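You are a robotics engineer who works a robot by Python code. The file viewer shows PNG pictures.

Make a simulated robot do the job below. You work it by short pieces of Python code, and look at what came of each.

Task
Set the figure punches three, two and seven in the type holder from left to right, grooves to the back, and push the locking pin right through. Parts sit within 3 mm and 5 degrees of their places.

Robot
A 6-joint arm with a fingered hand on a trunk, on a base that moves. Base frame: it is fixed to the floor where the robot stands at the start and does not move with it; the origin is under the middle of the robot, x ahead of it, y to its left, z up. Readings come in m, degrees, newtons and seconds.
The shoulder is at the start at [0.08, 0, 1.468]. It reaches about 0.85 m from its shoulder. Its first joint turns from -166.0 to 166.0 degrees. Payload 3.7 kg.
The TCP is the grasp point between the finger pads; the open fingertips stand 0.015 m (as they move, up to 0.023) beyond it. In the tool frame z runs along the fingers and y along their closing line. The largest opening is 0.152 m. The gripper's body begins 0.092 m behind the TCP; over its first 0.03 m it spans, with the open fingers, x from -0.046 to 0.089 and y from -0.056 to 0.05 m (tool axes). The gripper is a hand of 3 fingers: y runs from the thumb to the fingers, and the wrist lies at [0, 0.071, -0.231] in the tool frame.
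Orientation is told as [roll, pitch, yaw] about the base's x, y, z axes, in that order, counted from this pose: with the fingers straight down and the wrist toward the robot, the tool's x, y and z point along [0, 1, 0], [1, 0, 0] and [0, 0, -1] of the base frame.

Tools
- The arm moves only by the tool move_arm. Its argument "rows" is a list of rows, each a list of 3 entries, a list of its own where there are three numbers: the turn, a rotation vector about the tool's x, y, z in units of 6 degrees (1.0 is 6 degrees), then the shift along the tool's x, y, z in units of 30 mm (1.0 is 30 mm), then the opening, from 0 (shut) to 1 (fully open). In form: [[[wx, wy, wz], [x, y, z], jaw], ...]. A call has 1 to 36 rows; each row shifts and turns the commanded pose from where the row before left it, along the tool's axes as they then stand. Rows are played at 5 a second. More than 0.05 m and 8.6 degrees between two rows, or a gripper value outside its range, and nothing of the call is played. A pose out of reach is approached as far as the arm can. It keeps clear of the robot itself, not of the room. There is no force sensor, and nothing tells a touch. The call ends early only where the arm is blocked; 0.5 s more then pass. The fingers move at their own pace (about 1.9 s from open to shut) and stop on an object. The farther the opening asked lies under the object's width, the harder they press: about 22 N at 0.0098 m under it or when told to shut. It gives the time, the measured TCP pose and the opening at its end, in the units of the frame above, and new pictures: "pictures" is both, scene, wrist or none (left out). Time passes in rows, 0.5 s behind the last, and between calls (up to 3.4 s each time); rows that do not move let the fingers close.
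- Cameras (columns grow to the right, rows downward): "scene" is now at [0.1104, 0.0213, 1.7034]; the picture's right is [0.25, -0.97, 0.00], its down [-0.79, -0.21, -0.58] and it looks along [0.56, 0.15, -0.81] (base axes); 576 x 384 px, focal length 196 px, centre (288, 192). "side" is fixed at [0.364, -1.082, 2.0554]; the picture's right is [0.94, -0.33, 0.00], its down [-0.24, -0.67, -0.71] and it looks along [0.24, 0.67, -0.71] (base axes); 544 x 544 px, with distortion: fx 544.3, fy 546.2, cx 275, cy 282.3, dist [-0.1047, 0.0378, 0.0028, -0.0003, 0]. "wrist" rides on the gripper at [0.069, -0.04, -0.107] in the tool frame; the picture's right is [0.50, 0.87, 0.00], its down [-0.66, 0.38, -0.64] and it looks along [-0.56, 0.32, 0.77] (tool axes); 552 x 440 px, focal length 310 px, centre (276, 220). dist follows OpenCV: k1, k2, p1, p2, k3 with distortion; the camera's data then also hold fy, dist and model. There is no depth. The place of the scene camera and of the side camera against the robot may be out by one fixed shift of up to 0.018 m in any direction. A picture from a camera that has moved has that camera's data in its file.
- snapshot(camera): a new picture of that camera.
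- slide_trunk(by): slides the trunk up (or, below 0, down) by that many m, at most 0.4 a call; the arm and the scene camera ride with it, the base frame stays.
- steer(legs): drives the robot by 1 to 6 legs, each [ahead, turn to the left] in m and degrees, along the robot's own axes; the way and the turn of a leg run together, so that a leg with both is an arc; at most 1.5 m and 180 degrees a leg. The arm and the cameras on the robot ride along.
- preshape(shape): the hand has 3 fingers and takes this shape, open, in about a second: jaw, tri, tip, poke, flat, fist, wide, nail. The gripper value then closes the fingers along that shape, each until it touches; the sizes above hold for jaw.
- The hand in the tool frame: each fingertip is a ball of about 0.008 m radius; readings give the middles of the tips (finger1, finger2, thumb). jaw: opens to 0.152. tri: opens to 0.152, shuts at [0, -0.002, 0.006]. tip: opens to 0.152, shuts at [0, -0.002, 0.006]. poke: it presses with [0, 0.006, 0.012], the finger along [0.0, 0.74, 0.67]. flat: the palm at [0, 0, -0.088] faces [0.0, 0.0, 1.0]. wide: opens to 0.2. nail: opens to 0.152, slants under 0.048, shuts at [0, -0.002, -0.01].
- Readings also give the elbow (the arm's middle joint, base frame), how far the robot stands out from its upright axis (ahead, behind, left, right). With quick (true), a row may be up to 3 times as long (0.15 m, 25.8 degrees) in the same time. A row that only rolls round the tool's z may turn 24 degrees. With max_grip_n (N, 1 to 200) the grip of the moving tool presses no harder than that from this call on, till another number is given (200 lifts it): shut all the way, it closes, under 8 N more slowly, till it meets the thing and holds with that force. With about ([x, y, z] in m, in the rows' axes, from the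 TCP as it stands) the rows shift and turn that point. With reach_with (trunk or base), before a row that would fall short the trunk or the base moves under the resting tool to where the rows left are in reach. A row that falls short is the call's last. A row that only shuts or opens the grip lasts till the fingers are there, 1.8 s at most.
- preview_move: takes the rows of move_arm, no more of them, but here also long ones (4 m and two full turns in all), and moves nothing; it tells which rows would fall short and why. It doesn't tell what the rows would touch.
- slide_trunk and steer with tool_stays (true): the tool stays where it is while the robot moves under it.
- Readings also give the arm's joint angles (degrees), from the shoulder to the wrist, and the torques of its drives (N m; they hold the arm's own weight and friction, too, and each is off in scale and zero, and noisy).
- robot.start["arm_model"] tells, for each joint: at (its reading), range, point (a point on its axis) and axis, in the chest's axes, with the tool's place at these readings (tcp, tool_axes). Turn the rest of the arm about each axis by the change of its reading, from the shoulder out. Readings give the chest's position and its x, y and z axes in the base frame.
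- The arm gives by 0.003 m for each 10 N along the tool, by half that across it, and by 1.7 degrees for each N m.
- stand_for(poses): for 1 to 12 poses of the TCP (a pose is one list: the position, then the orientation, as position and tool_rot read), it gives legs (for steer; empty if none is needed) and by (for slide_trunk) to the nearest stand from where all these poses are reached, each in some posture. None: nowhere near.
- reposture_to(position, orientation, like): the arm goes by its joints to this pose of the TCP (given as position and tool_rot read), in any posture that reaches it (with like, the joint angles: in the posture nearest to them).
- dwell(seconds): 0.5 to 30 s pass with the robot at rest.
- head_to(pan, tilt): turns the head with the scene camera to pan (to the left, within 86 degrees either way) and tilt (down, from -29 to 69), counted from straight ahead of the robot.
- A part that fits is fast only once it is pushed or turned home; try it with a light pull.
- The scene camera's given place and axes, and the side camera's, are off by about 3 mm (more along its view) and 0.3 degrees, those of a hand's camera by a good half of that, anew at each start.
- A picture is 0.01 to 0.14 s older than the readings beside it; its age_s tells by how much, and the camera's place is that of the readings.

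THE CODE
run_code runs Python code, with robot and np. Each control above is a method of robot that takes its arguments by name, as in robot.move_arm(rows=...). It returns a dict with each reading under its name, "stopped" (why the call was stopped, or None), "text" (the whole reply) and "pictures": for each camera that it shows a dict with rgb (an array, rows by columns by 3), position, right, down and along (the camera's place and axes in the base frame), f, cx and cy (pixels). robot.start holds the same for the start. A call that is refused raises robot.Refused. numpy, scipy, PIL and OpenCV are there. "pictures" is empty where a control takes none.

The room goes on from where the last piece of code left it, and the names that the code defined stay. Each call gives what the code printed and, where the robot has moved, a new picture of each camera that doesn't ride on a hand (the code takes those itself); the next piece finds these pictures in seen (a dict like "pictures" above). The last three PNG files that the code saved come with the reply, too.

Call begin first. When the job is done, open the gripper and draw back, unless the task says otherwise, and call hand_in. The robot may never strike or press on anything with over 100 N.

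Request:
begin()

```text
The code runs in /workdir/runs/start0.
clock: 0.0
position: [0.3759, 0.4671, 1.1225]
tool_rot: [0.1, 0.0, 0.1]
opening: 0.1518
shape: jaw
fingertips: [[0.0732, 0.0413, 0.0056], [-0.0728, 0.0428, 0.0062], [0.0004, -0.0844, 0.0058]]
joint angles: [-51.9, 68.9, 0.0, 23.2, 34.0, -115.2, 60.3]
joint torques: [1.42, 22.95, 0.75, 9.51, 0.21, 0.13, 0.29]
elbow: [0.2826, 0.2619, 1.3787]
trunk travel left (down, up): [-0.828, 0.012]
robot x, y, heading: [0.0007, -0.0021, -0.1]
stands out: [0.507, 0.268, 0.563, 0.304]
chest position: [-0.0002, 0.0004, 1.4678]
chest axes: [[1.0, 0.0, 0.0], [0.0, 1.0, -0.0002], [0.0, 0.0002, 1.0]]
head pan, tilt: [14.7, 54.5]
at 0 s; pictures: scene, side
```

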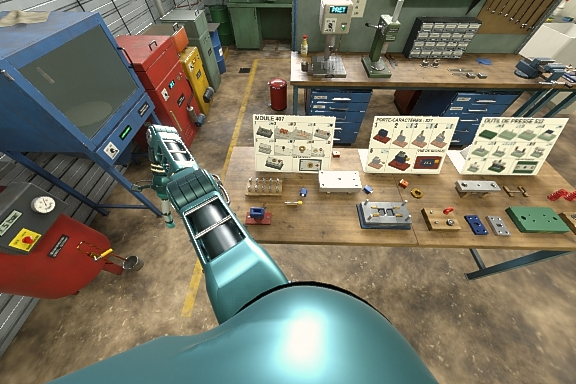

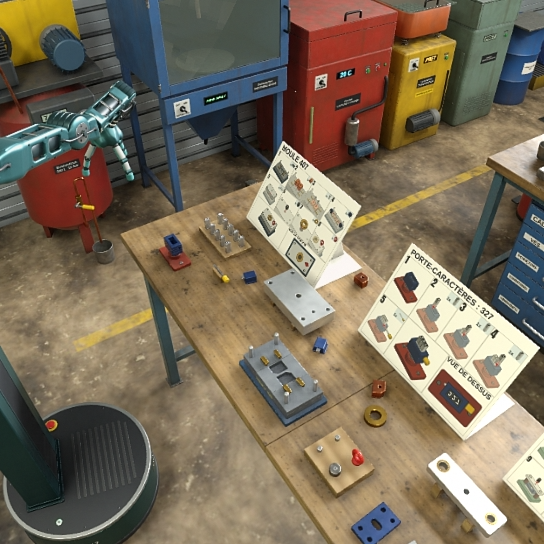

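```python
from PIL import Image
import cv2, json
print(robot.start.keys())
print(robot.start['arm_model'])
for k,v in robot.start['pictures'].items():
    print(k,{a:b for a,b in v.items() if a!='rgb'})
def crop(p,box,s,name):
    rgb=p['rgb'] if isinstance(p,dict) else p
    im=Image.fromarray(np.asarray(rgb).astype(np.uint8)).crop(box)
    im=im.resize((int(im.width*s),int(im.height*s)),Image.BICUBIC); im.save(name)
P=robot.start['pictures']
crop(P['side'],(140,190,300,310),6,'a.png')
crop(P['side'],(350,235,544,445),5,'b.png')
crop(P['scene'],(230,105,460,245),5,'c.png')
```

```text
dict_keys(['stopped', 'text', 'clock', 'position', 'tool_rot', 'opening', 'shape', 'fingertips', 'joint angles', 'joint torques', 'elbow', 'trunk travel left (down, up)', 'robot x, y, heading', 'stands out', 'chest position', 'chest axes', 'head pan, tilt', 'pictures', 'arm_model'])
{'at': [-51.89, 68.94, 0.0, 23.21, 33.97, -115.17, 60.31], 'range': [[-164.0, 164.0], [-66.0, 124.0], [0.0, 0.0], [2.0, 147.0], [-164.0, 164.0], [-115.0, 55.0], [-172.0, 172.0]], 'point': [[0.08, -0.0003, 0.0983], [0.08, -0.0003, 0.0001], [0.1389, 0.0749, -0.0367], [0.2843, 0.2603, -0.0898], [0.3368, 0.3272, -0.1217], [0.4466, 0.4671, -0.115], [0.4016, 0.4671, -0.1686]], 'axis': [[0.0, 0.0002, -1.0], [0.7868, -0.6172, -0.0001], [0.0, 0.0, 0.0], [0.7868, -0.6172, -0.0001], [0.6168, 0.7862, 0.0378], [0.6655, -0.4952, -0.5584], [-0.6427, 0.0001, -0.7661]], 'slides': [False, False, False, False, False, False, False], 'tcp': [0.3759, 0.4671, -0.3455], 'tool_axes': [[0.0, 1.0, 0.0002], [1.0, 0.0, 0.0001], [0.0001, 0.0002, -1.0]]}
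scene {'position': array([0.1104, 0.0213, 1.7034]), 'right': array([ 2.536e-01, -9.673e-01,  2.000e-04]), 'down': array([-0.7876, -0.2066, -0.5805]), 'along': array([ 0.5616,  0.1471, -0.8142]), 'f': 195.5, 'cx': 288.0, 'cy': 192.0, 'age_s': 0.032}
wrist {'position': array([0.3368, 0.5359, 1.2291]), 'right': array([8.655e-01, 5.008e-01, 1.000e-04]), 'down': array([ 0.3831, -0.6623,  0.6439]), 'along': array([ 0.3225, -0.5573, -0.7651]), 'f': 310.2, 'cx': 276.0, 'cy': 220.0, 'age_s': 0.042}
side {'position': array([ 0.364 , -1.082 ,  2.0554]), 'right': array([ 0.9428, -0.3333,  0.    ]), 'down': array([-0.2356, -0.6664, -0.7073]), 'along': array([ 0.2358,  0.6669, -0.7069]), 'f': 544.3, 'cx': 275.0, 'cy': 282.3, 'fy': 546.2, 'dist': array([-0.1047,  0.0378,  0.0028, -0.0003,  0.    ]), 'model': 'radial', 'age_s': 0.078}
at 0 s; pictures: a.png, b.png, c.png
```

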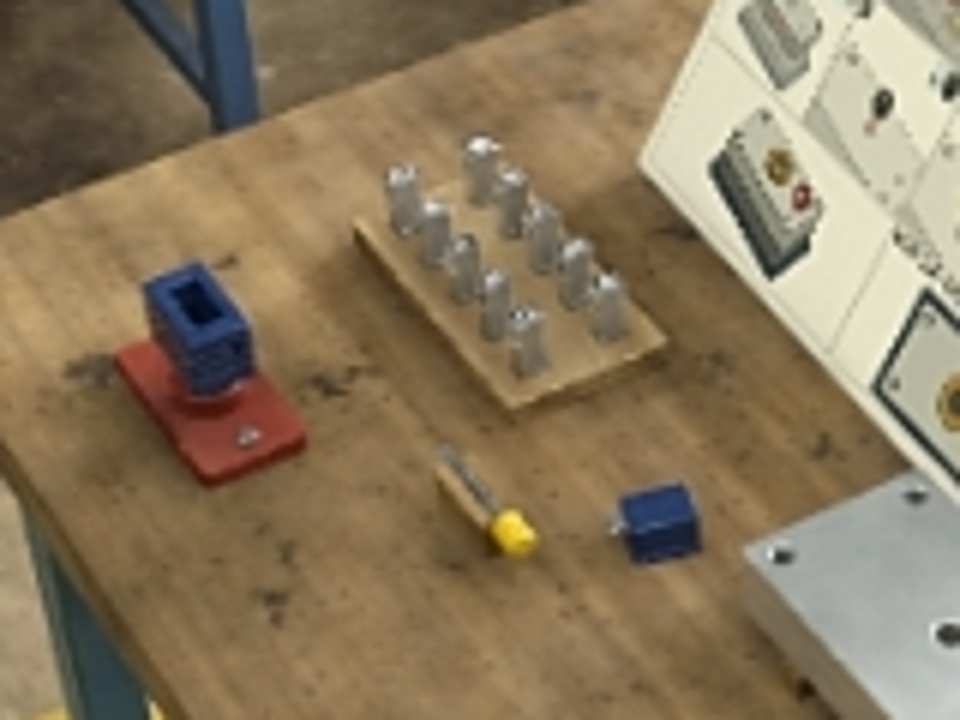

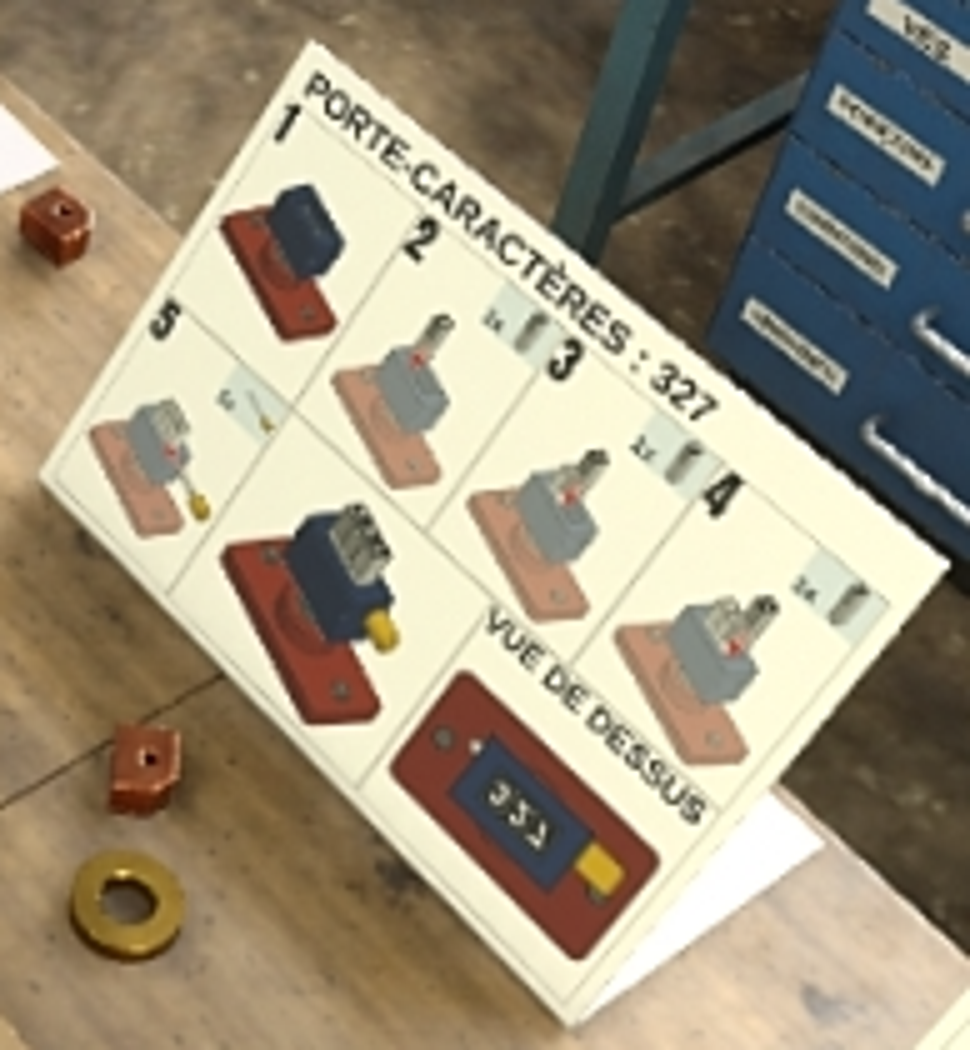

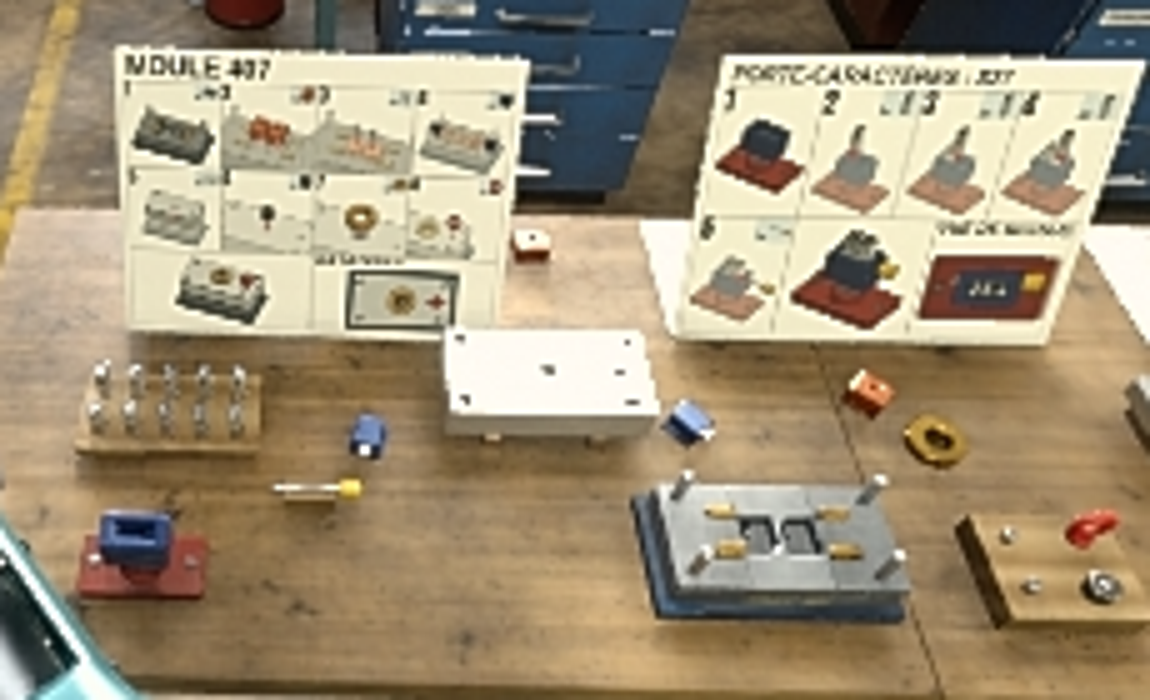

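```python
from scipy.spatial.transform import Rotation as Rot
def ray(p,u,v):
    fx=p['f']; fy=p.get('fy',fx)
    if 'dist' in p and p['dist'] is not None:
        K=np.array([[fx,0,p['cx']],[0,fy,p['cy']],[0,0,1]])
        x,y=cv2.undistortPoints(np.array([[[u,v]]],float),K,np.array(p['dist'],float))[0,0]
    else:
        x=(u-p['cx'])/fx; y=(v-p['cy'])/fy
    d=x*np.array(p['right'])+y*np.array(p['down'])+np.array(p['along'])
    return np.array(p['position']),d/np.linalg.norm(d)
def tri(obs):
    A=np.zeros((3,3));b=np.zeros(3);rs=[]
    for p,u,v in obs:
        o,d=ray(p,u,v);M=np.eye(3)-np.outer(d,d);A+=M;b+=M@o;rs.append((o,M))
    X=np.linalg.solve(A,b)
    return X,[round(float(np.linalg.norm(M@(X-o))),4) for o,M in rs]
def onz(p,u,v,z):
    o,d=ray(p,u,v);return o+d*(z-o[2])/d[2]
def proj(p,X):
    X=np.atleast_2d(X)-np.array(p['position'])
    c=np.stack([X@p['right'],X@p['down'],X@p['along']],1)
    fx=p['f']; fy=p.get('fy',fx)
    if 'dist' in p and p['dist'] is not None:
        K=np.array([[fx,0,p['cx']],[0,fy,p['cy']],[0,0,1]])
        return cv2.projectPoints(c,np.zeros(3),np.zeros(3),K,np.array(p['dist'],float))[0][:,0]
    return np.stack([p['cx']+fx*c[:,0]/c[:,2],p['cy']+fy*c[:,1]/c[:,2]],1)
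sd=P['side'];sc=P['scene']
for n,a,c in [('holder top',(198,300),(135,524)),('knob',(515,532),(350,488)),('base fr',(210,483),(205,596)),('base screw',(248,433),(191,560)),('rack fr',(512,407),(258,449)),('punch fr',(528,318),(236,409)),('punch bl',(482,148),(101,368)),('blue',(660,515),(368,430))]:
    print(n,tri([(sd,140+a[0]/6,190+a[1]/6),(sc,230+c[0]/5,105+c[1]/5)]))
crop(P['wrist'],(0,0,552,440),2,'a.png')
print(robot.start['text'])
```

```text
holder top (array([0.50137252, 0.26708231, 0.935859  ]), [0.0068, 0.0068])
knob (array([0.62263955, 0.09334416, 0.88357391]), [0.0053, 0.0053])
base fr (array([0.48355637, 0.20110335, 0.86451967]), [0.0046, 0.0046])
base screw (array([0.51067348, 0.22271397, 0.87438381]), [0.0056, 0.0056])
rack fr (array([0.64949008, 0.19541585, 0.87500607]), [0.0061, 0.0061])
punch fr (array([0.66813756, 0.22277383, 0.91028606]), [0.006, 0.006])
punch bl (array([0.6836013 , 0.37389392, 0.91058251]), [0.006, 0.006])
blue (array([0.70043447, 0.09080951, 0.87500012]), [0.0072, 0.0072])
clock: 0.0
position: [0.3759, 0.4671, 1.1225]
tool_rot: [0.1, 0.0, 0.1]
opening: 0.1518
shape: jaw
fingertips: [[0.0732, 0.0413, 0.0056], [-0.0728, 0.0428, 0.0062], [0.0004, -0.0844, 0.0058]]
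joint angles: [-51.9, 68.9, 0.0, 23.2, 34.0, -115.2, 60.3]
joint torques: [1.42, 22.95, 0.75, 9.51, 0.21, 0.13, 0.29]
elbow: [0.2826, 0.2619, 1.3787]
trunk travel left (down, up): [-0.828, 0.012]
robot x, y, heading: [0.0007, -0.0021, -0.1]
stands out: [0.507, 0.268, 0.563, 0.304]
chest position: [-0.0002, 0.0004, 1.4678]
chest axes: [[1.0, 0.0, 0.0], [0.0, 1.0, -0.0002], [0.0, 0.0002, 1.0]]
head pan, tilt: [14.7, 54.5]
at 0 s; pictures: a.png
```

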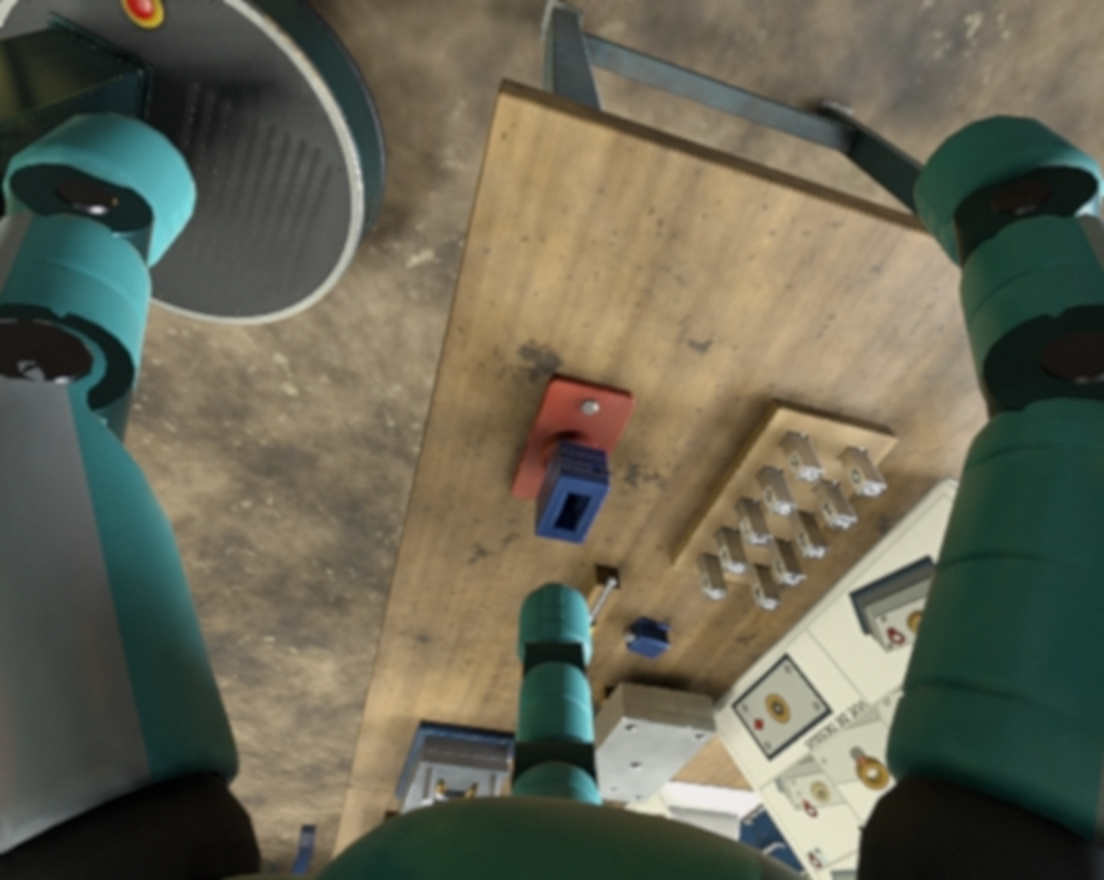

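```python
R0=np.array([[0,1,0],[1,0,0],[0,0,-1]],float).T
def rpy2R(r): return Rot.from_euler('xyz',r,degrees=True).as_matrix()@R0
def R2rpy(R): return Rot.from_matrix(R@R0.T).as_euler('xyz',degrees=True)
AM=robot.start['arm_model']
q0=np.array(AM['at']);PT=np.array(AM['point']);AX=np.array(AM['axis']);RG=np.array(AM['range'])
T0=np.eye(4);T0[:3,:3]=np.array(AM['tool_axes']).T;T0[:3,3]=AM['tcp']
def fk(q,allp=False):
    T=np.eye(4);pts=[]
    for i in range(7):
        pts.append(T[:3,:3]@PT[i]+T[:3,3])
        if i==2: continue
        a=AX[i]/np.linalg.norm(AX[i]);R=Rot.from_rotvec(a*np.radians(q[i]-q0[i])).as_matrix()
        M=np.eye(4);M[:3,:3]=R;M[:3,3]=PT[i]-R@PT[i];T=T@M
    return (T@T0,np.array(pts)) if allp else T@T0
from scipy.optimize import least_squares
IDX=[0,1,3,4,5,6]
def ik(p,R,qi,chest,head=0.):
    Rc=Rot.from_euler('z',head,degrees=True).as_matrix()
    pl=Rc.T@(np.array(p)-chest);Rl=Rc.T@R
    def f(x):
        q=np.zeros(7);q[IDX]=x;T=fk(q)
        return np.r_[T[:3,3]-pl,0.3*Rot.from_matrix(T[:3,:3]@Rl.T).as_rotvec()]
    x0=np.clip(np.array(qi,float)[IDX],RG[IDX,0]+.01,RG[IDX,1]-.01)
    s=least_squares(f,x0,bounds=(RG[IDX,0],RG[IDX,1]),x_scale=50,max_nfev=60)
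    q=np.zeros(7);q[IDX]=s.x
    return q,np.linalg.norm(s.fun)
print(fk(q0,True))
# table corners
for uv in [(122,231),(232,191)]:
    print(onz(sd,*uv,0.86))
print(onz(sd,330,540,.86),onz(sd,266,443,.86))
for uv in [(503/2,82/2),(345/2,820/2),(920/2,222/2)]:
    print(onz(P['wrist'],*uv,0.86))
# card corners
for n,a,c in [('TL',(281,142),(253.4,114.3)),('TR',(362,204),(335.8,116.8)),('BL',(246.7,217),(255.6,170.6))]:
    print(n,tri([(sd,*a),(sc,*c)]))
import time
```

```text
(array([[ 0.000e+00,  1.000e+00,  1.000e-04,  3.759e-01],
       [ 1.000e+00,  0.000e+00,  2.000e-04,  4.671e-01],
       [ 2.000e-04,  1.000e-04, -1.000e+00, -3.455e-01],
       [ 0.000e+00,  0.000e+00,  0.000e+00,  1.000e+00]]), array([[ 8.000e-02, -3.000e-04,  9.830e-02],
       [ 8.000e-02, -3.000e-04,  1.000e-04],
       [ 1.389e-01,  7.490e-02, -3.670e-02],
       [ 2.843e-01,  2.603e-01, -8.980e-02],
       [ 3.368e-01,  3.272e-01, -1.217e-01],
       [ 4.466e-01,  4.671e-01, -1.150e-01],
       [ 4.016e-01,  4.671e-01, -1.686e-01]]))
[0.34658893 0.45944626 0.86      ]
[0.77171783 0.55496992 0.86      ]
[ 0.61494202 -0.72585296  0.86      ] [ 0.56014646 -0.46220034  0.86      ]
[0.34754013 0.46619036 0.86      ]
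[ 0.60398607 -0.58916169  0.86      ]
[0.59791045 0.52565338 0.86      ]
TL (array([0.91372581, 0.40766147, 1.13023553]), [0.0073, 0.0073])
TR (array([1.01362174, 0.01097212, 1.12552913]), [0.0017, 0.0017])
BL (array([0.77973503, 0.38580492, 0.86587609]), [0.0055, 0.0055])
at 0 s; pictures: none, as the robot has not moved
```

```python
rng=np.random.default_rng(0)
def iksols(p,R,chest,n=10,head=0.):
    out=[]
    for k in range(n):
        qi=q0.copy() if k==0 else RG[:,0]+(RG[:,1]-RG[:,0])*rng.random(7)
        if k: qi[0]=-25;qi[1]=60;qi[3]=50
        q,e=ik(p,R,qi,chest,head)
        if e<1e-3 and not any(np.abs(q-o).max()<2 for o in out): out.append(q)
    return out
np.set_printoptions(precision=4,suppress=True,linewidth=160)
for cz in [1.468,1.30]:
  for nm,p in [('holder',(0.5,0.267,0.96)),('rack',(0.68,0.3,0.91))]:
    for yaw in [13,103,193,283]:
        print(cz,nm,yaw,[np.round(q).astype(int).tolist() for q in iksols(p,rpy2R([0,0,yaw]),np.array([0,0,cz]),6)])
```

```text
1.468 holder 13 []
1.468 holder 103 [[-40, 46, 0, 37, -36, -101, -65]]
1.468 holder 193 []
1.468 holder 283 [[-24, 33, 0, 62, 39, -87, 102]]
1.468 rack 13 []
1.468 rack 103 []
1.468 rack 193 []
1.468 rack 283 []
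1.3 holder 13 []
1.3 holder 103 []
1.3 holder 193 [[-36, 34, 0, 100, -14, -96, -164]]
1.3 holder 283 [[-24, 40, 0, 86, 42, -111, 123]]
1.3 rack 13 []
1.3 rack 103 []
1.3 rack 193 []
1.3 rack 283 []
at 0 s; pictures: none, as the robot has not moved
```

```python
def ikb(p,R,chest,head=0.):
    best=[]
    az=np.degrees(np.arctan2(p[1]-chest[1],p[0]-chest[0]))-head
    for q7 in [-130,0,130]:
        for q5 in [0]:
            q,e=ik(p,R,[-az,45,0,40,q5,-70,q7],chest,head)
            if e<1e-3 and not any(np.abs(q-o).max()<2 for o in best): best.append(q)
    return best
t=time.time()
for r in [0.4,0.5,0.6,0.7]:
    for yaw in [0,45,90,135,160,180,200,225,270,315]:
        print(r,yaw,[np.round(q).astype(int).tolist() for q in ikb((r,0,0.92),rpy2R([0,0,yaw]),np.array([0,0,1.468]))])
print(time.time()-t)
```

```text
0.4 0 []
0.4 45 []
0.4 90 [[-12, 5, 0, 97, -41, -107, -88]]
0.4 135 [[-11, -4, 0, 107, -33, -80, -125]]
0.4 160 [[-5, -7, 0, 110, -17, -67, -153]]
0.4 180 []
0.4 200 [[5, -7, 0, 110, 17, -67, 153]]
0.4 225 [[10, -4, 0, 107, 33, -80, 125]]
0.4 270 [[12, 5, 0, 97, 41, -107, 88]]
0.4 315 []
0.5 0 []
0.5 45 []
0.5 90 [[-10, 22, 0, 72, -40, -99, -85]]
0.5 135 [[-8, 13, 0, 87, -32, -75, -126]]
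0.5 160 [[-4, 9, 0, 91, -17, -64, -154]]
0.5 180 []
0.5 200 [[4, 9, 0, 91, 17, -64, 154]]
0.5 225 [[8, 13, 0, 87, 32, -75, 126]]
0.5 270 [[10, 22, 0, 72, 40, -99, 85]]
0.5 315 []
0.6 0 []
0.6 45 []
0.6 90 []
0.6 135 [[-6, 33, 0, 54, -34, -64, -120]]
0.6 160 [[-3, 28, 0, 62, -18, -54, -151]]
0.6 180 []
0.6 200 [[3, 28, 0, 62, 18, -54, 151]]
0.6 225 [[6, 33, 0, 54, 34, -64, 120]]
0.6 270 []
0.6 315 []
0.7 0 []
0.7 45 []
0.7 90 []
0.7 135 []
0.7 160 []
0.7 180 []
0.7 200 []
0.7 225 []
0.7 270 []
0.7 315 []
10.016149044036865
at 0 s; pictures: none, as the robot has not moved
```

```python
ST={'r':robot.start}
def upd(r):
    ST['r']=r
    return r
def cur():
    r=ST['r'];return np.array(r['position']),rpy2R(r['tool_rot'])
def show(r=None):
    r=r or ST['r']
    print('t',r['clock'],'p',r['position'],'rot',r['tool_rot'],'open',r['opening'],'q',r['joint angles'],'stopped',r['stopped'])
tp=np.array([0.38,0.30,1.15]);tR=rpy2R([0,0,175])
s=ikb(tp,tR,np.array([0,0,1.468]));print(s)
for a in np.linspace(0,1,9):
    T=fk(q0*(1-a)+s[0]*a);print(T[:3,3]+[0,0,1.468],T[:3,2])
r=upd(robot.reposture_to(position=tp.tolist(),orientation=[0,0,175],like=s[0].tolist()));print(r['text'])
```

```text
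[array([ -53.155 ,   29.8714,    0.    ,  114.043 ,  -36.977 , -114.7975, -146.5678])]
[0.3759 0.4671 1.1225] [ 0.0001  0.0002 -1.    ]
[0.4073 0.5024 1.1196] [ 0.1374  0.2746 -0.9517]
[0.4203 0.5262 1.1284] [ 0.1605  0.4961 -0.8533]
[0.4174 0.5327 1.1391] [ 0.092   0.6295 -0.7715]
[0.4054 0.5197 1.1453] [-0.0169  0.6615 -0.7498]
[0.392  0.4874 1.1453] [-0.1083  0.5964 -0.7953]
[0.383  0.4379 1.1424] [-0.14    0.4499 -0.882 ]
[0.3799 0.3742 1.1421] [-0.0984  0.2432 -0.965 ]
[0.38 0.3  1.15] [-0. -0. -1.]
clock: 4.6
position: [0.3794, 0.3009, 1.1503]
tool_rot: [0.1, 0.0, 174.9]
opening: 0.1518
shape: jaw
fingertips: [[0.0732, 0.0413, 0.0056], [-0.0728, 0.0428, 0.0062], [0.0004, -0.0844, 0.0058]]
joint angles: [-53.2, 29.9, 0.0, 114.1, -37.1, -115.0, -146.7]
joint torques: [1.61, 15.1, 0.55, 8.1, -0.42, 0.73, 0.25]
elbow: [0.2001, 0.1616, 1.1904]
trunk travel left (down, up): [-0.828, 0.012]
robot x, y, heading: [0.0007, -0.0021, -0.1]
stands out: [0.474, 0.268, 0.388, 0.304]
chest position: [-0.0002, 0.0002, 1.4678]
chest axes: [[1.0, 0.0, 0.0], [0.0, 1.0, -0.0001], [0.0, 0.0001, 1.0]]
head pan, tilt: [14.7, 54.5]
at 5 s; pictures: scene, side
```

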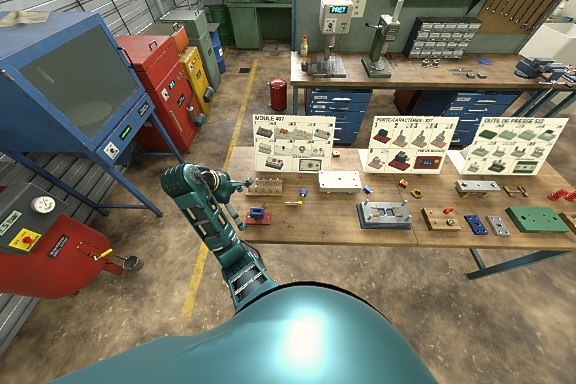

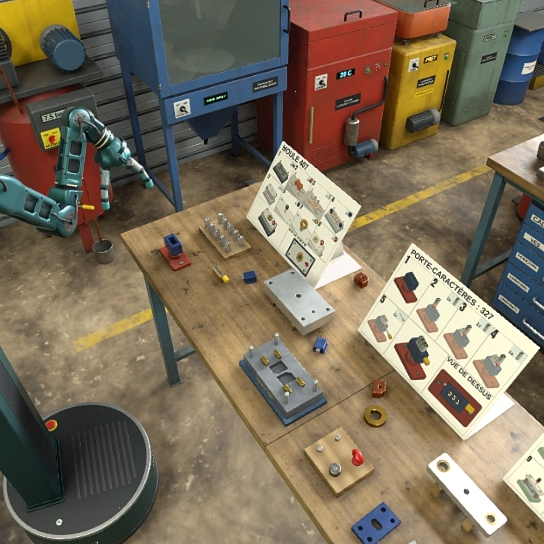

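```python
r=upd(robot.steer(legs=[[0,-16],[0.21,0]]));print(r['text'])
w=robot.snapshot(camera='wrist');print(w.keys())
crop(w['pictures']['wrist'],(0,0,552,440),2,'a.png')
```

```text
clock: 7.7
position: [0.6549, 0.1257, 1.1492]
tool_rot: [0.1, -0.2, 158.9]
opening: 0.1518
shape: jaw
fingertips: [[0.0732, 0.0413, 0.0056], [-0.0728, 0.0428, 0.0062], [0.0004, -0.0844, 0.0058]]
joint angles: [-53.2, 29.9, 0.0, 114.0, -37.1, -114.9, -146.6]
joint torques: [0.72, 15.16, 0.36, 8.35, -0.56, 0.59, 0.3]
elbow: [0.441, 0.0392, 1.1914]
trunk travel left (down, up): [-0.828, 0.012]
robot x, y, heading: [0.2039, -0.0583, -16.0]
stands out: [0.476, 0.268, 0.388, 0.304]
chest position: [0.2081, -0.0581, 1.4689]
chest axes: [[0.9619, -0.2735, -0.002], [0.2735, 0.9619, -0.0001], [0.002, -0.0005, 1.0]]
head pan, tilt: [14.7, 54.5]
dict_keys(['stopped', 'text', 'taken', 'pictures'])
at 8 s; pictures: scene, side, a.png
```

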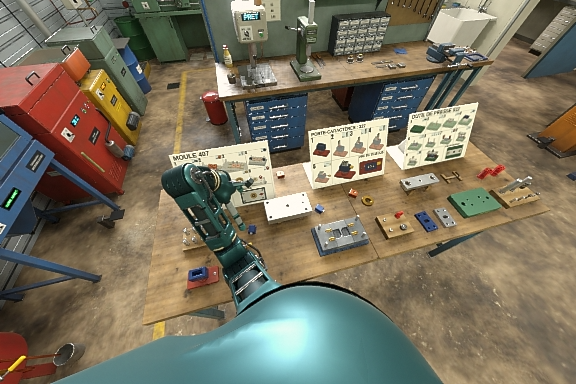

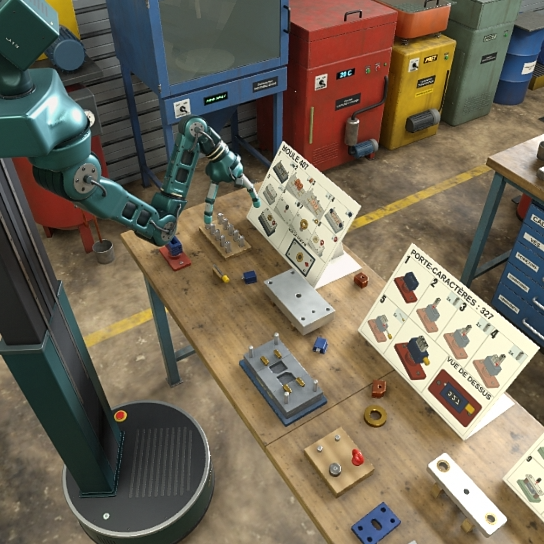

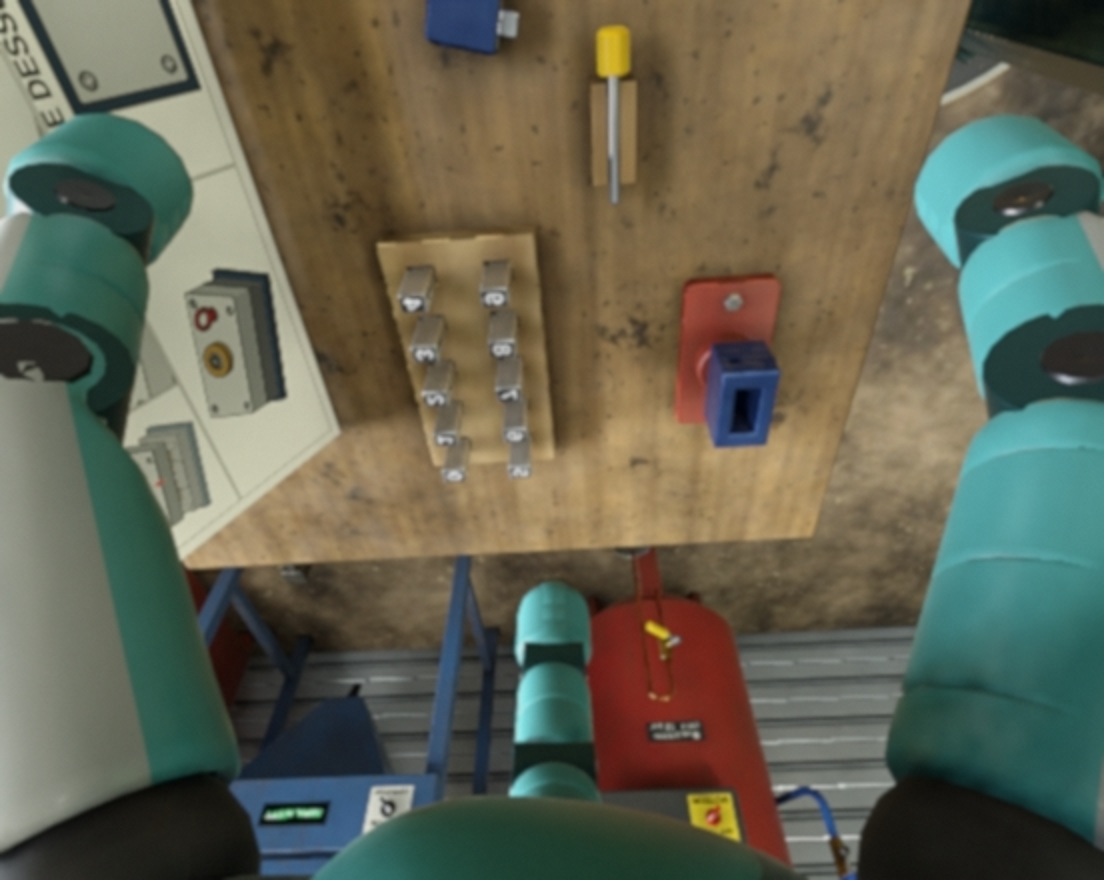

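```python
PICS=[w['pictures']['wrist']]
JAW=[1.0]
def mkrows(p0,Ra,p1,Rb,j0,j1,step=0.025,rstep=6.,n=None):
    rv=Rot.from_matrix(Ra.T@Rb).as_rotvec()
    if n is None: n=int(max(1,np.ceil(np.linalg.norm(p1-p0)/step),np.ceil(np.degrees(np.linalg.norm(rv))/rstep)))
    rows=[];R=Ra.copy();dR=Rot.from_rotvec(rv/n).as_matrix();d=(p1-p0)/n
    for i in range(n):
        rows.append([(np.degrees(rv/n)/6).tolist(),(R.T@d/0.03).tolist(),float(j0+(j1-j0)*(i+1)/n)])
        R=R@dR
    return rows
def chk(p,R):
    r=ST['r'];q,e=ik(p,R,r['joint angles'],np.array(r['chest position']),r['robot x, y, heading'][2]);return np.round(q),round(e,4)
def snap(name=None,s=2):
    p=robot.snapshot(camera='wrist')['pictures']['wrist'];p=dict(p);p['tcp']=cur();p['tips']=ST['r']['fingertips'];PICS.append(p)
    if name: crop(p,(0,0,552,440),s,name)
    print('pic',len(PICS)-1);return p
def goto(p,rpy,jaw=None,step=0.025,rstep=6.,**kw):
    p=np.array(p,float);Rb=rpy2R(rpy) if np.ndim(rpy)==1 else rpy
    p0,Ra=cur()
    j=JAW[0] if jaw is None else jaw
    rows=mkrows(p0,Ra,p,Rb,j,j,step,rstep)
    r=upd(robot.move_arm(rows=rows,**kw));JAW[0]=j
    p1,R1=cur();show();print('  err mm',(p1-p)*1e3,'deg',np.degrees(Rot.from_matrix(R1@Rb.T).as_rotvec()))
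    return r
def campose(cpos,rpy):
    R=rpy2R(rpy);return np.array(cpos)-R@np.array([0.069,-0.04,-0.107])
for a,b in [((0.67,0.27,1.0),(0,0,163)),((0.67,0.27,1.0),(0,0,193)),((0.67,0.33,0.97),(0,0,193)),((0.62,0.1,0.88),(0,0,193)),((0.5,0.27,0.96),(0,0,193))]:
    print(chk(np.array(a),rpy2R(b)))
goto((0.655,0.26,1.0),(0,0,163))
p=snap('a.png')
```

```text
(array([ -65.,   35.,    0.,   67.,  -36.,  -85., -116.]), np.float64(0.0))
(array([ -63.,   30.,    0.,   77.,  -22.,  -73., -146.]), np.float64(0.0))
(array([ -67.,   39.,    0.,   53.,  -27.,  -61., -135.]), np.float64(0.0))
(array([ -48.,    2.,    0.,   91.,  -14.,  -56., -157.]), np.float64(0.0))
(array([ -82.,   12.,    0.,   96.,  -31.,  -83., -130.]), np.float64(0.0))
t 10.1 p [0.6542, 0.261, 1.0004] rot [0.0, 0.0, 163.2] open 0.1518 q [-65.9, 31.9, 0.0, 73.0, -36.4, -87.3, -117.2] stopped None
  err mm [-0.8  1.   0.4] deg [0.  0.  0.2]
pic 1
at 10 s; pictures: scene, side, a.png
```

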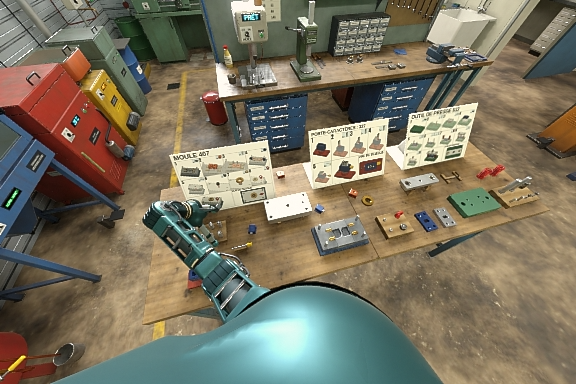

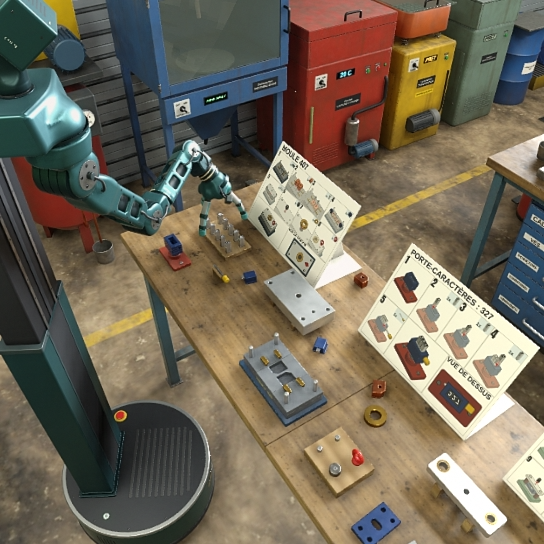

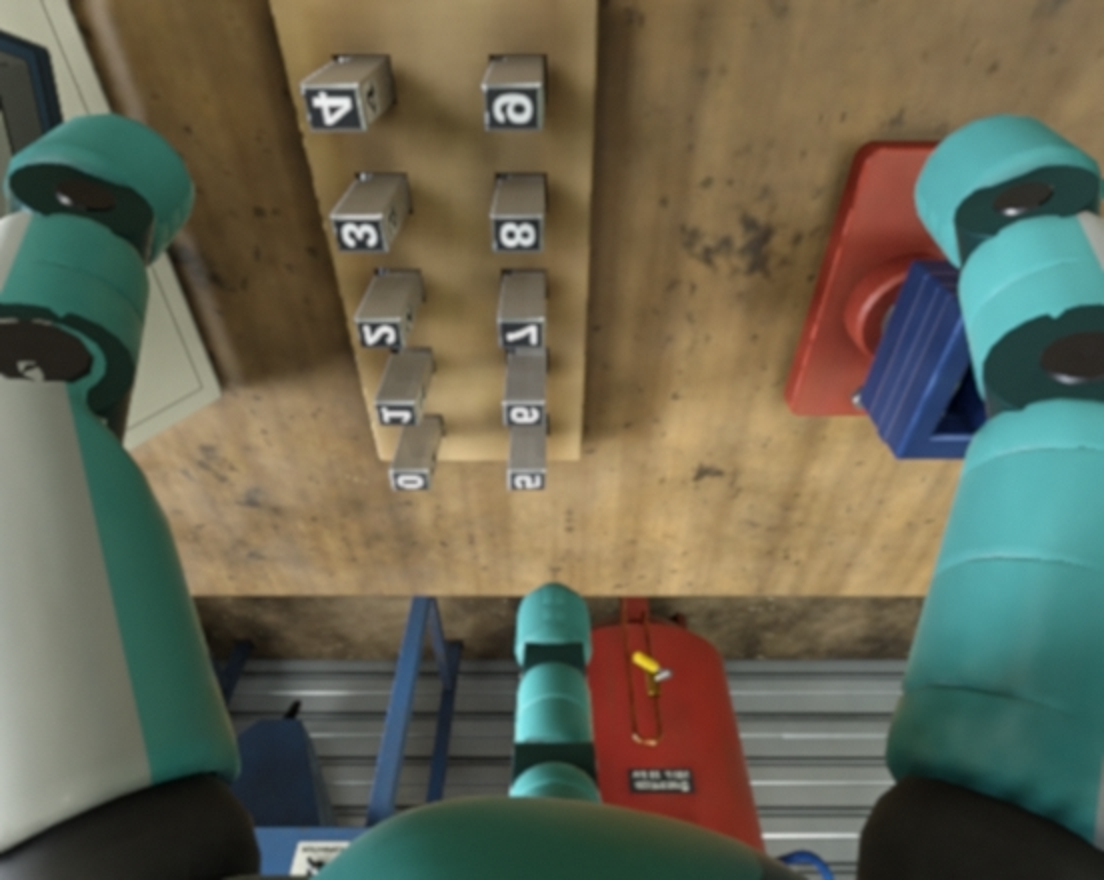

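```python
def rotcrop(p,box,s,name,k=-1):
    im=Image.fromarray(np.asarray(p['rgb']).astype(np.uint8)).crop(box)
    im=im.resize((int(im.width*s),int(im.height*s)),Image.BICUBIC).rotate(90*k,expand=True); im.save(name)
rotcrop(PICS[1],(130,10,310,260),4.5,'a.png')
goto((0.67,0.30,0.985),(0,0,205))
p=snap('b.png')
```

```text
t 11.9 p [0.6683, 0.3003, 0.9849] rot [0.2, 0.2, -154.9] open 0.1518 q [-63.4, 32.3, 0.0, 69.1, -16.1, -64.3, -155.5] stopped None
  err mm [-1.7  0.3 -0.1] deg [-0.0965 -0.2659  0.0997]
pic 2
at 12 s; pictures: scene, side, a.png, b.png
```

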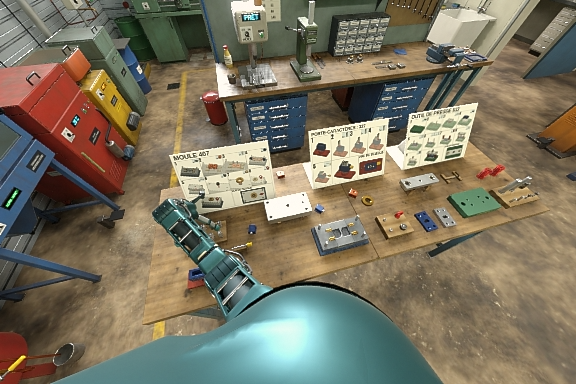

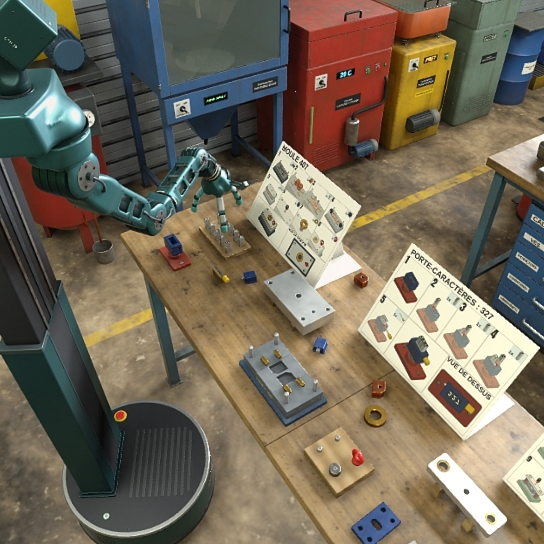

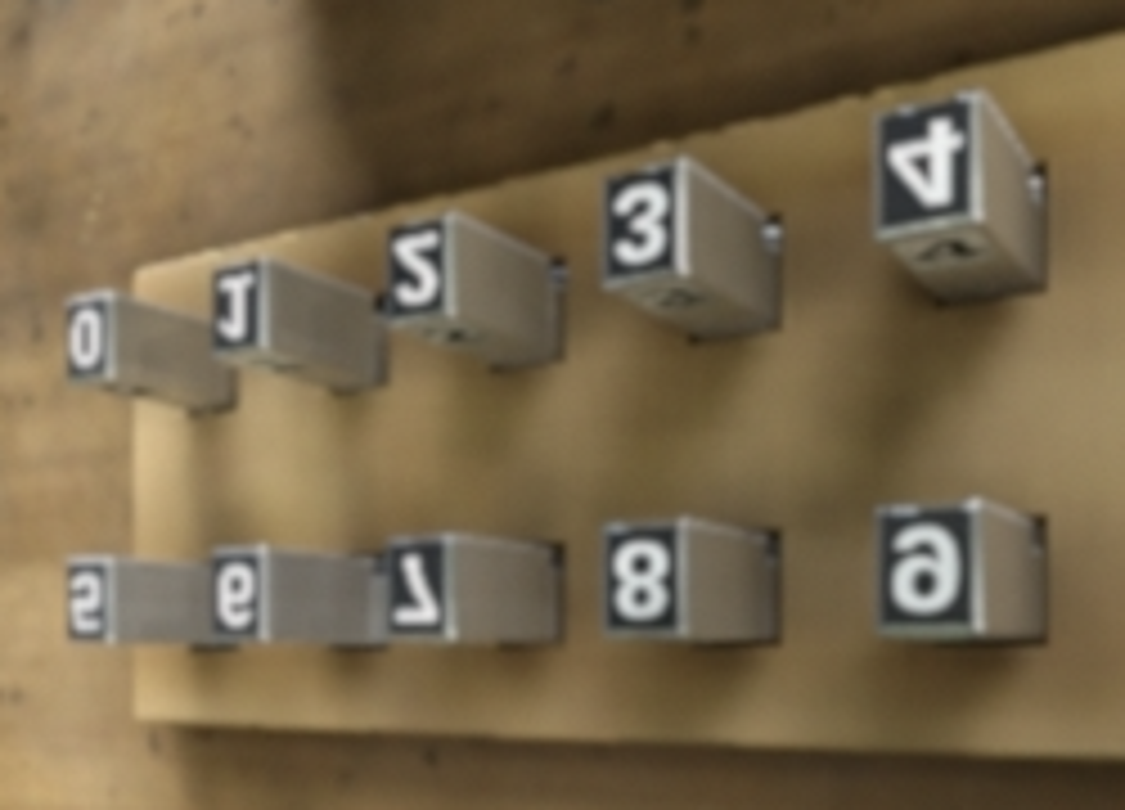

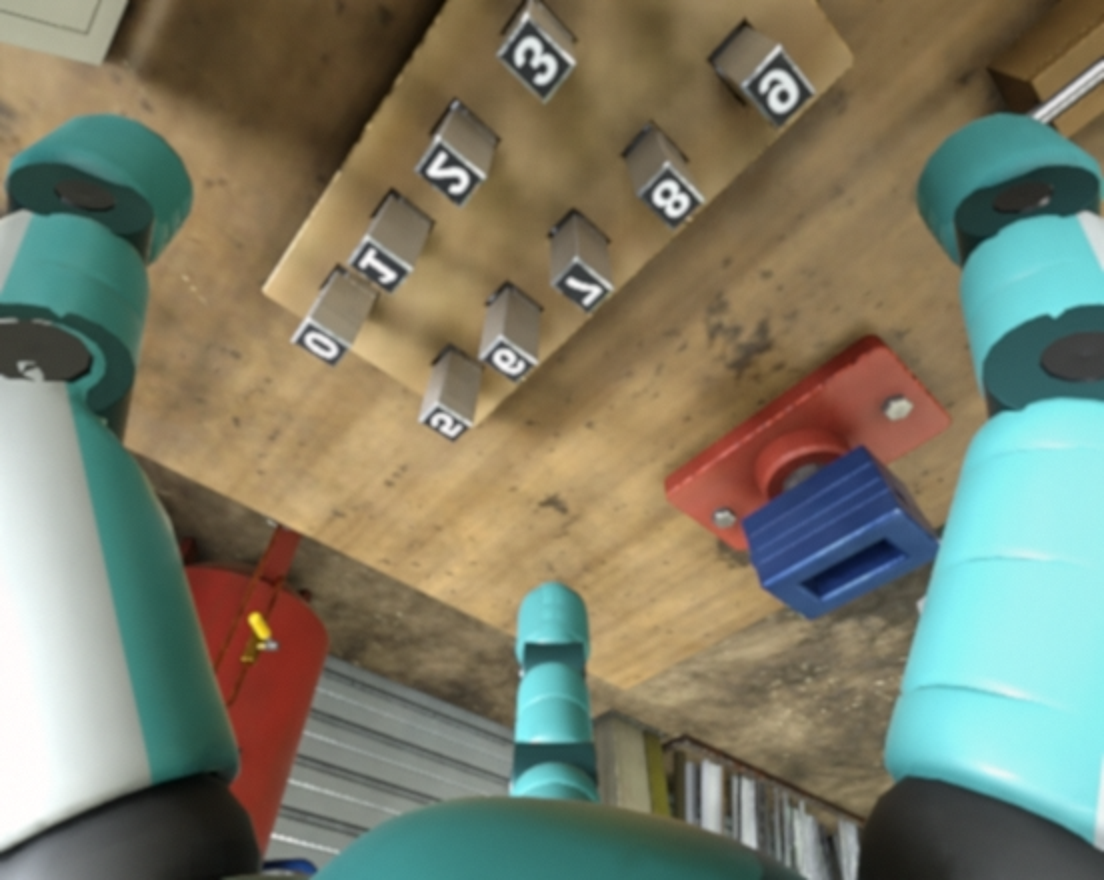

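```python
goto((0.60,0.25,1.03),(0,0,193))
def grip(j,n=1,**kw):
    r=upd(robot.move_arm(rows=[[[0,0,0],[0,0,0],float(j)]]*n,**kw));JAW[0]=j
    print('open',r['opening'],'tips',r['fingertips'],'p',r['position'],r['tool_rot'],r['stopped']);return r
ims=[]
for sh in ['jaw','tip','nail']:
    r=upd(robot.preshape(shape=sh));print(sh,r['opening'],r['fingertips'])
    for j in [0.3,0.16,0.08]:
        grip(j,2)
    ims.append(snap()['rgb'])
Image.fromarray(np.hstack(ims)).save('a.png')
```

```text
t 13.3 p [0.6006, 0.2498, 1.0299] rot [-0.2, -0.1, -167.1] open 0.1518 q [-67.3, 20.9, 0.0, 98.5, -23.5, -86.5, -147.0] stopped None
  err mm [ 0.6 -0.2 -0.1] deg [ 0.1725  0.1423 -0.1002]
jaw 0.1518 [[0.0732, 0.0413, 0.0056], [-0.0728, 0.0428, 0.0062], [0.0004, -0.0844, 0.0058]]
open 0.0456 tips [[0.0259, 0.0149, 0.0061], [-0.0255, 0.0151, 0.0061], [0.0003, -0.031, 0.0062]] p [0.6002, 0.2492, 1.0284] [-0.2, -0.1, -167.0] None
open 0.0233 tips [[0.0173, 0.0098, 0.0056], [-0.0169, 0.0102, 0.0062], [-0.0006, -0.0202, 0.0065]] p [0.6002, 0.2492, 1.0284] [-0.2, -0.1, -167.0] None
open 0.0136 tips [[0.0107, 0.006, 0.0052], [-0.0106, 0.0063, 0.0049], [-0.0001, -0.014, 0.0046]] p [0.6002, 0.2492, 1.0284] [-0.2, -0.1, -167.0] None
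pic 3
tip 0.1409 [[0.0711, 0.0411, 0.0074], [-0.0711, 0.0408, 0.0066], [-0.0003, -0.0825, 0.0081]]
open 0.0413 tips [[0.0198, 0.0121, 0.0044], [-0.0202, 0.0119, 0.0043], [0.0003, -0.0288, 0.0051]] p [0.6002, 0.2492, 1.0284] [-0.2, -0.1, -167.0] None
open 0.024 tips [[0.017, 0.0097, 0.0058], [-0.0172, 0.0104, 0.0058], [-0.0002, -0.02, 0.0058]] p [0.6002, 0.2492, 1.0284] [-0.2, -0.1, -167.0] None
open 0.0123 tips [[0.0129, 0.0076, 0.0059], [-0.0125, 0.0066, 0.0064], [0.0006, -0.0147, 0.006]] p [0.6002, 0.2492, 1.0284] [-0.2, -0.1, -167.0] None
pic 4
nail 0.1409 [[0.0722, 0.0409, 0.0072], [-0.0715, 0.0419, 0.0075], [-0.0003, -0.0825, 0.007]]
open 0.0435 tips [[0.0259, 0.0151, -0.0098], [-0.0261, 0.0153, -0.0099], [0.0003, -0.0307, -0.0089]] p [0.6002, 0.2492, 1.0284] [-0.2, -0.1, -167.0] None
open 0.0242 tips [[0.0159, 0.009, -0.0111], [-0.0159, 0.0092, -0.0107], [0.0003, -0.0214, -0.0093]] p [0.6002, 0.2492, 1.0284] [-0.2, -0.1, -167.0] None
open 0.0119 tips [[0.0119, 0.0069, -0.0104], [-0.0123, 0.0078, -0.0101], [0.0, -0.015, -0.0105]] p [0.6002, 0.2492, 1.0284] [-0.2, -0.1, -167.0] None
pic 5
at 32 s; pictures: scene, side, a.png
```

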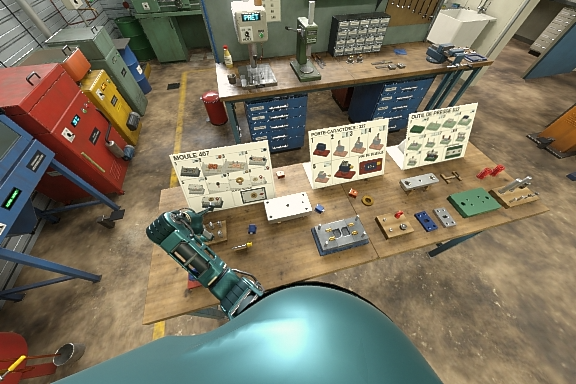

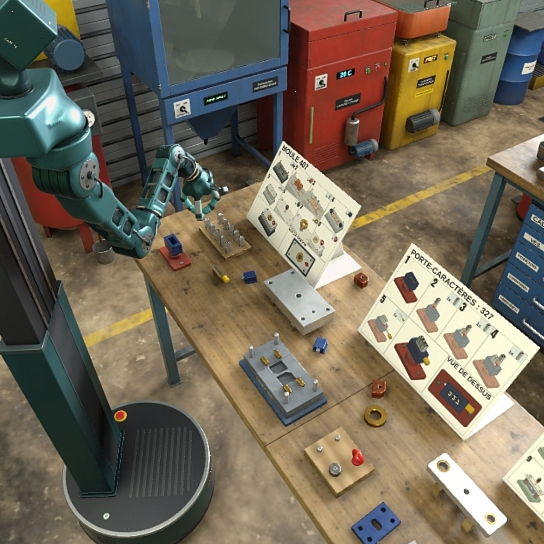

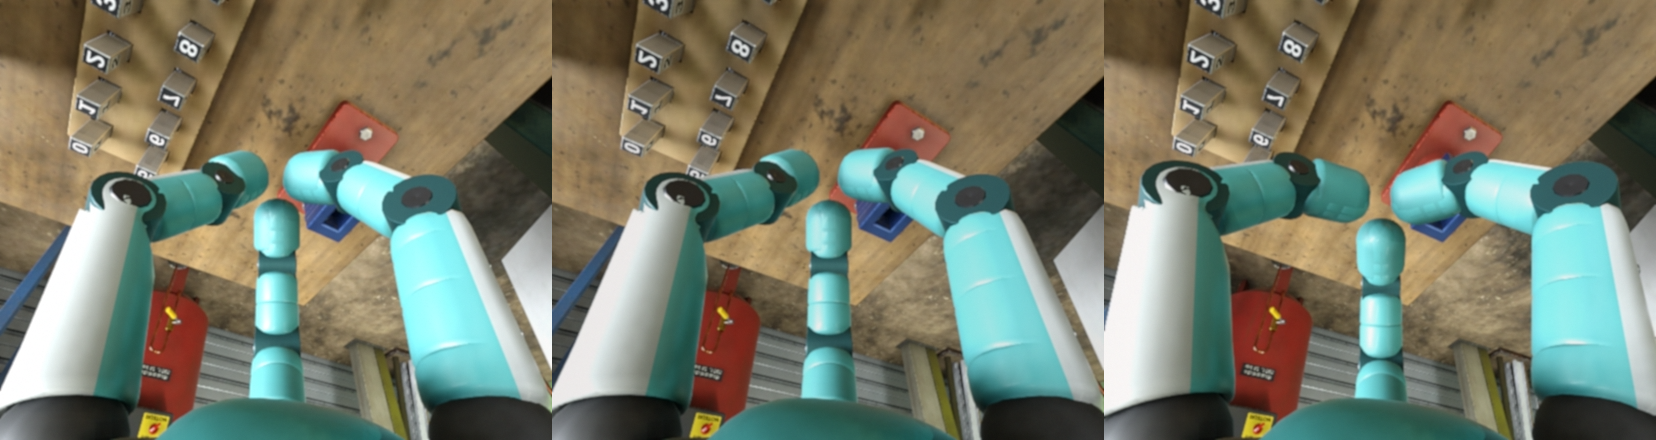

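```python
r=upd(robot.preshape(shape='jaw'));JAW[0]=1.0
CMD=list(cur())
LOG=[]
def goto(p,rpy,jaw=None,step=0.025,rstep=6.,hold=1,quiet=False,**kw):
    p=np.array(p,float);Rb=rpy2R(rpy) if np.ndim(rpy)==1 else rpy
    j=JAW[0] if jaw is None else jaw
    rows=mkrows(CMD[0],CMD[1],p,Rb,j,j,step,rstep)+[[[0,0,0],[0,0,0],float(j)]]*hold
    r=upd(robot.move_arm(rows=rows,**kw));JAW[0]=j
    CMD[0]=p;CMD[1]=Rb
    p1,R1=cur();e=(p1-p)*1e3;er=np.degrees(Rot.from_matrix(R1@Rb.T).as_rotvec())
    LOG.append((p,R2rpy(Rb),e,er,r['joint torques']))
    if not quiet: print('t',r['clock'],'p',r['position'],'open',r['opening'],'q',r['joint angles'],'err mm',np.round(e,1),'deg',np.round(er,2),'STOP '+str(r['stopped']) if r['stopped'] else '')
    return r
ims=[]
for pp,rr in [((0.50,0.27,1.0),(0,0,163)),((0.49,0.32,1.0),(0,0,163)),((0.50,0.27,1.0),(0,0,205))]:
    print(chk(np.array(pp),rpy2R(rr)))
    goto(pp,rr,hold=2);p=snap();ims.append(p)
for i,p in enumerate(ims): crop(p,(0,0,552,440),2,'abc'[i]+'.png')
```

```text
(array([ -84.,   20.,    0.,   94.,  -42., -105., -109.]), np.float64(0.0))
t 35.1 p [0.4993, 0.2702, 1.0015] open 0.1512 q [-83.7, 19.4, 0.0, 94.6, -41.5, -105.2, -109.5] err mm [-0.7  0.2  1.5] deg [-0.04  0.22 -0.2 ] 
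pic 6
(array([ -88.,   27.,    0.,   82.,  -41., -104., -103.]), np.float64(0.0))
t 36.4 p [0.4904, 0.3214, 1.0012] open 0.1512 q [-87.4, 27.1, 0.0, 81.9, -41.3, -103.7, -103.6] err mm [0.4 1.4 1.2] deg [-0.04  0.22 -0.1 ] 
pic 7
(array([ -81.,   12.,    0.,  105.,  -24.,  -85., -145.]), np.float64(0.0))
t 38.4 p [0.5009, 0.2713, 1.0013] open 0.1512 q [-80.4, 12.4, 0.0, 104.8, -24.4, -84.9, -145.5] err mm [0.9 1.3 1.3] deg [-0.22  0.01  0.  ] 
pic 8
at 38 s; pictures: scene, side, a.png, b.png, c.png
```

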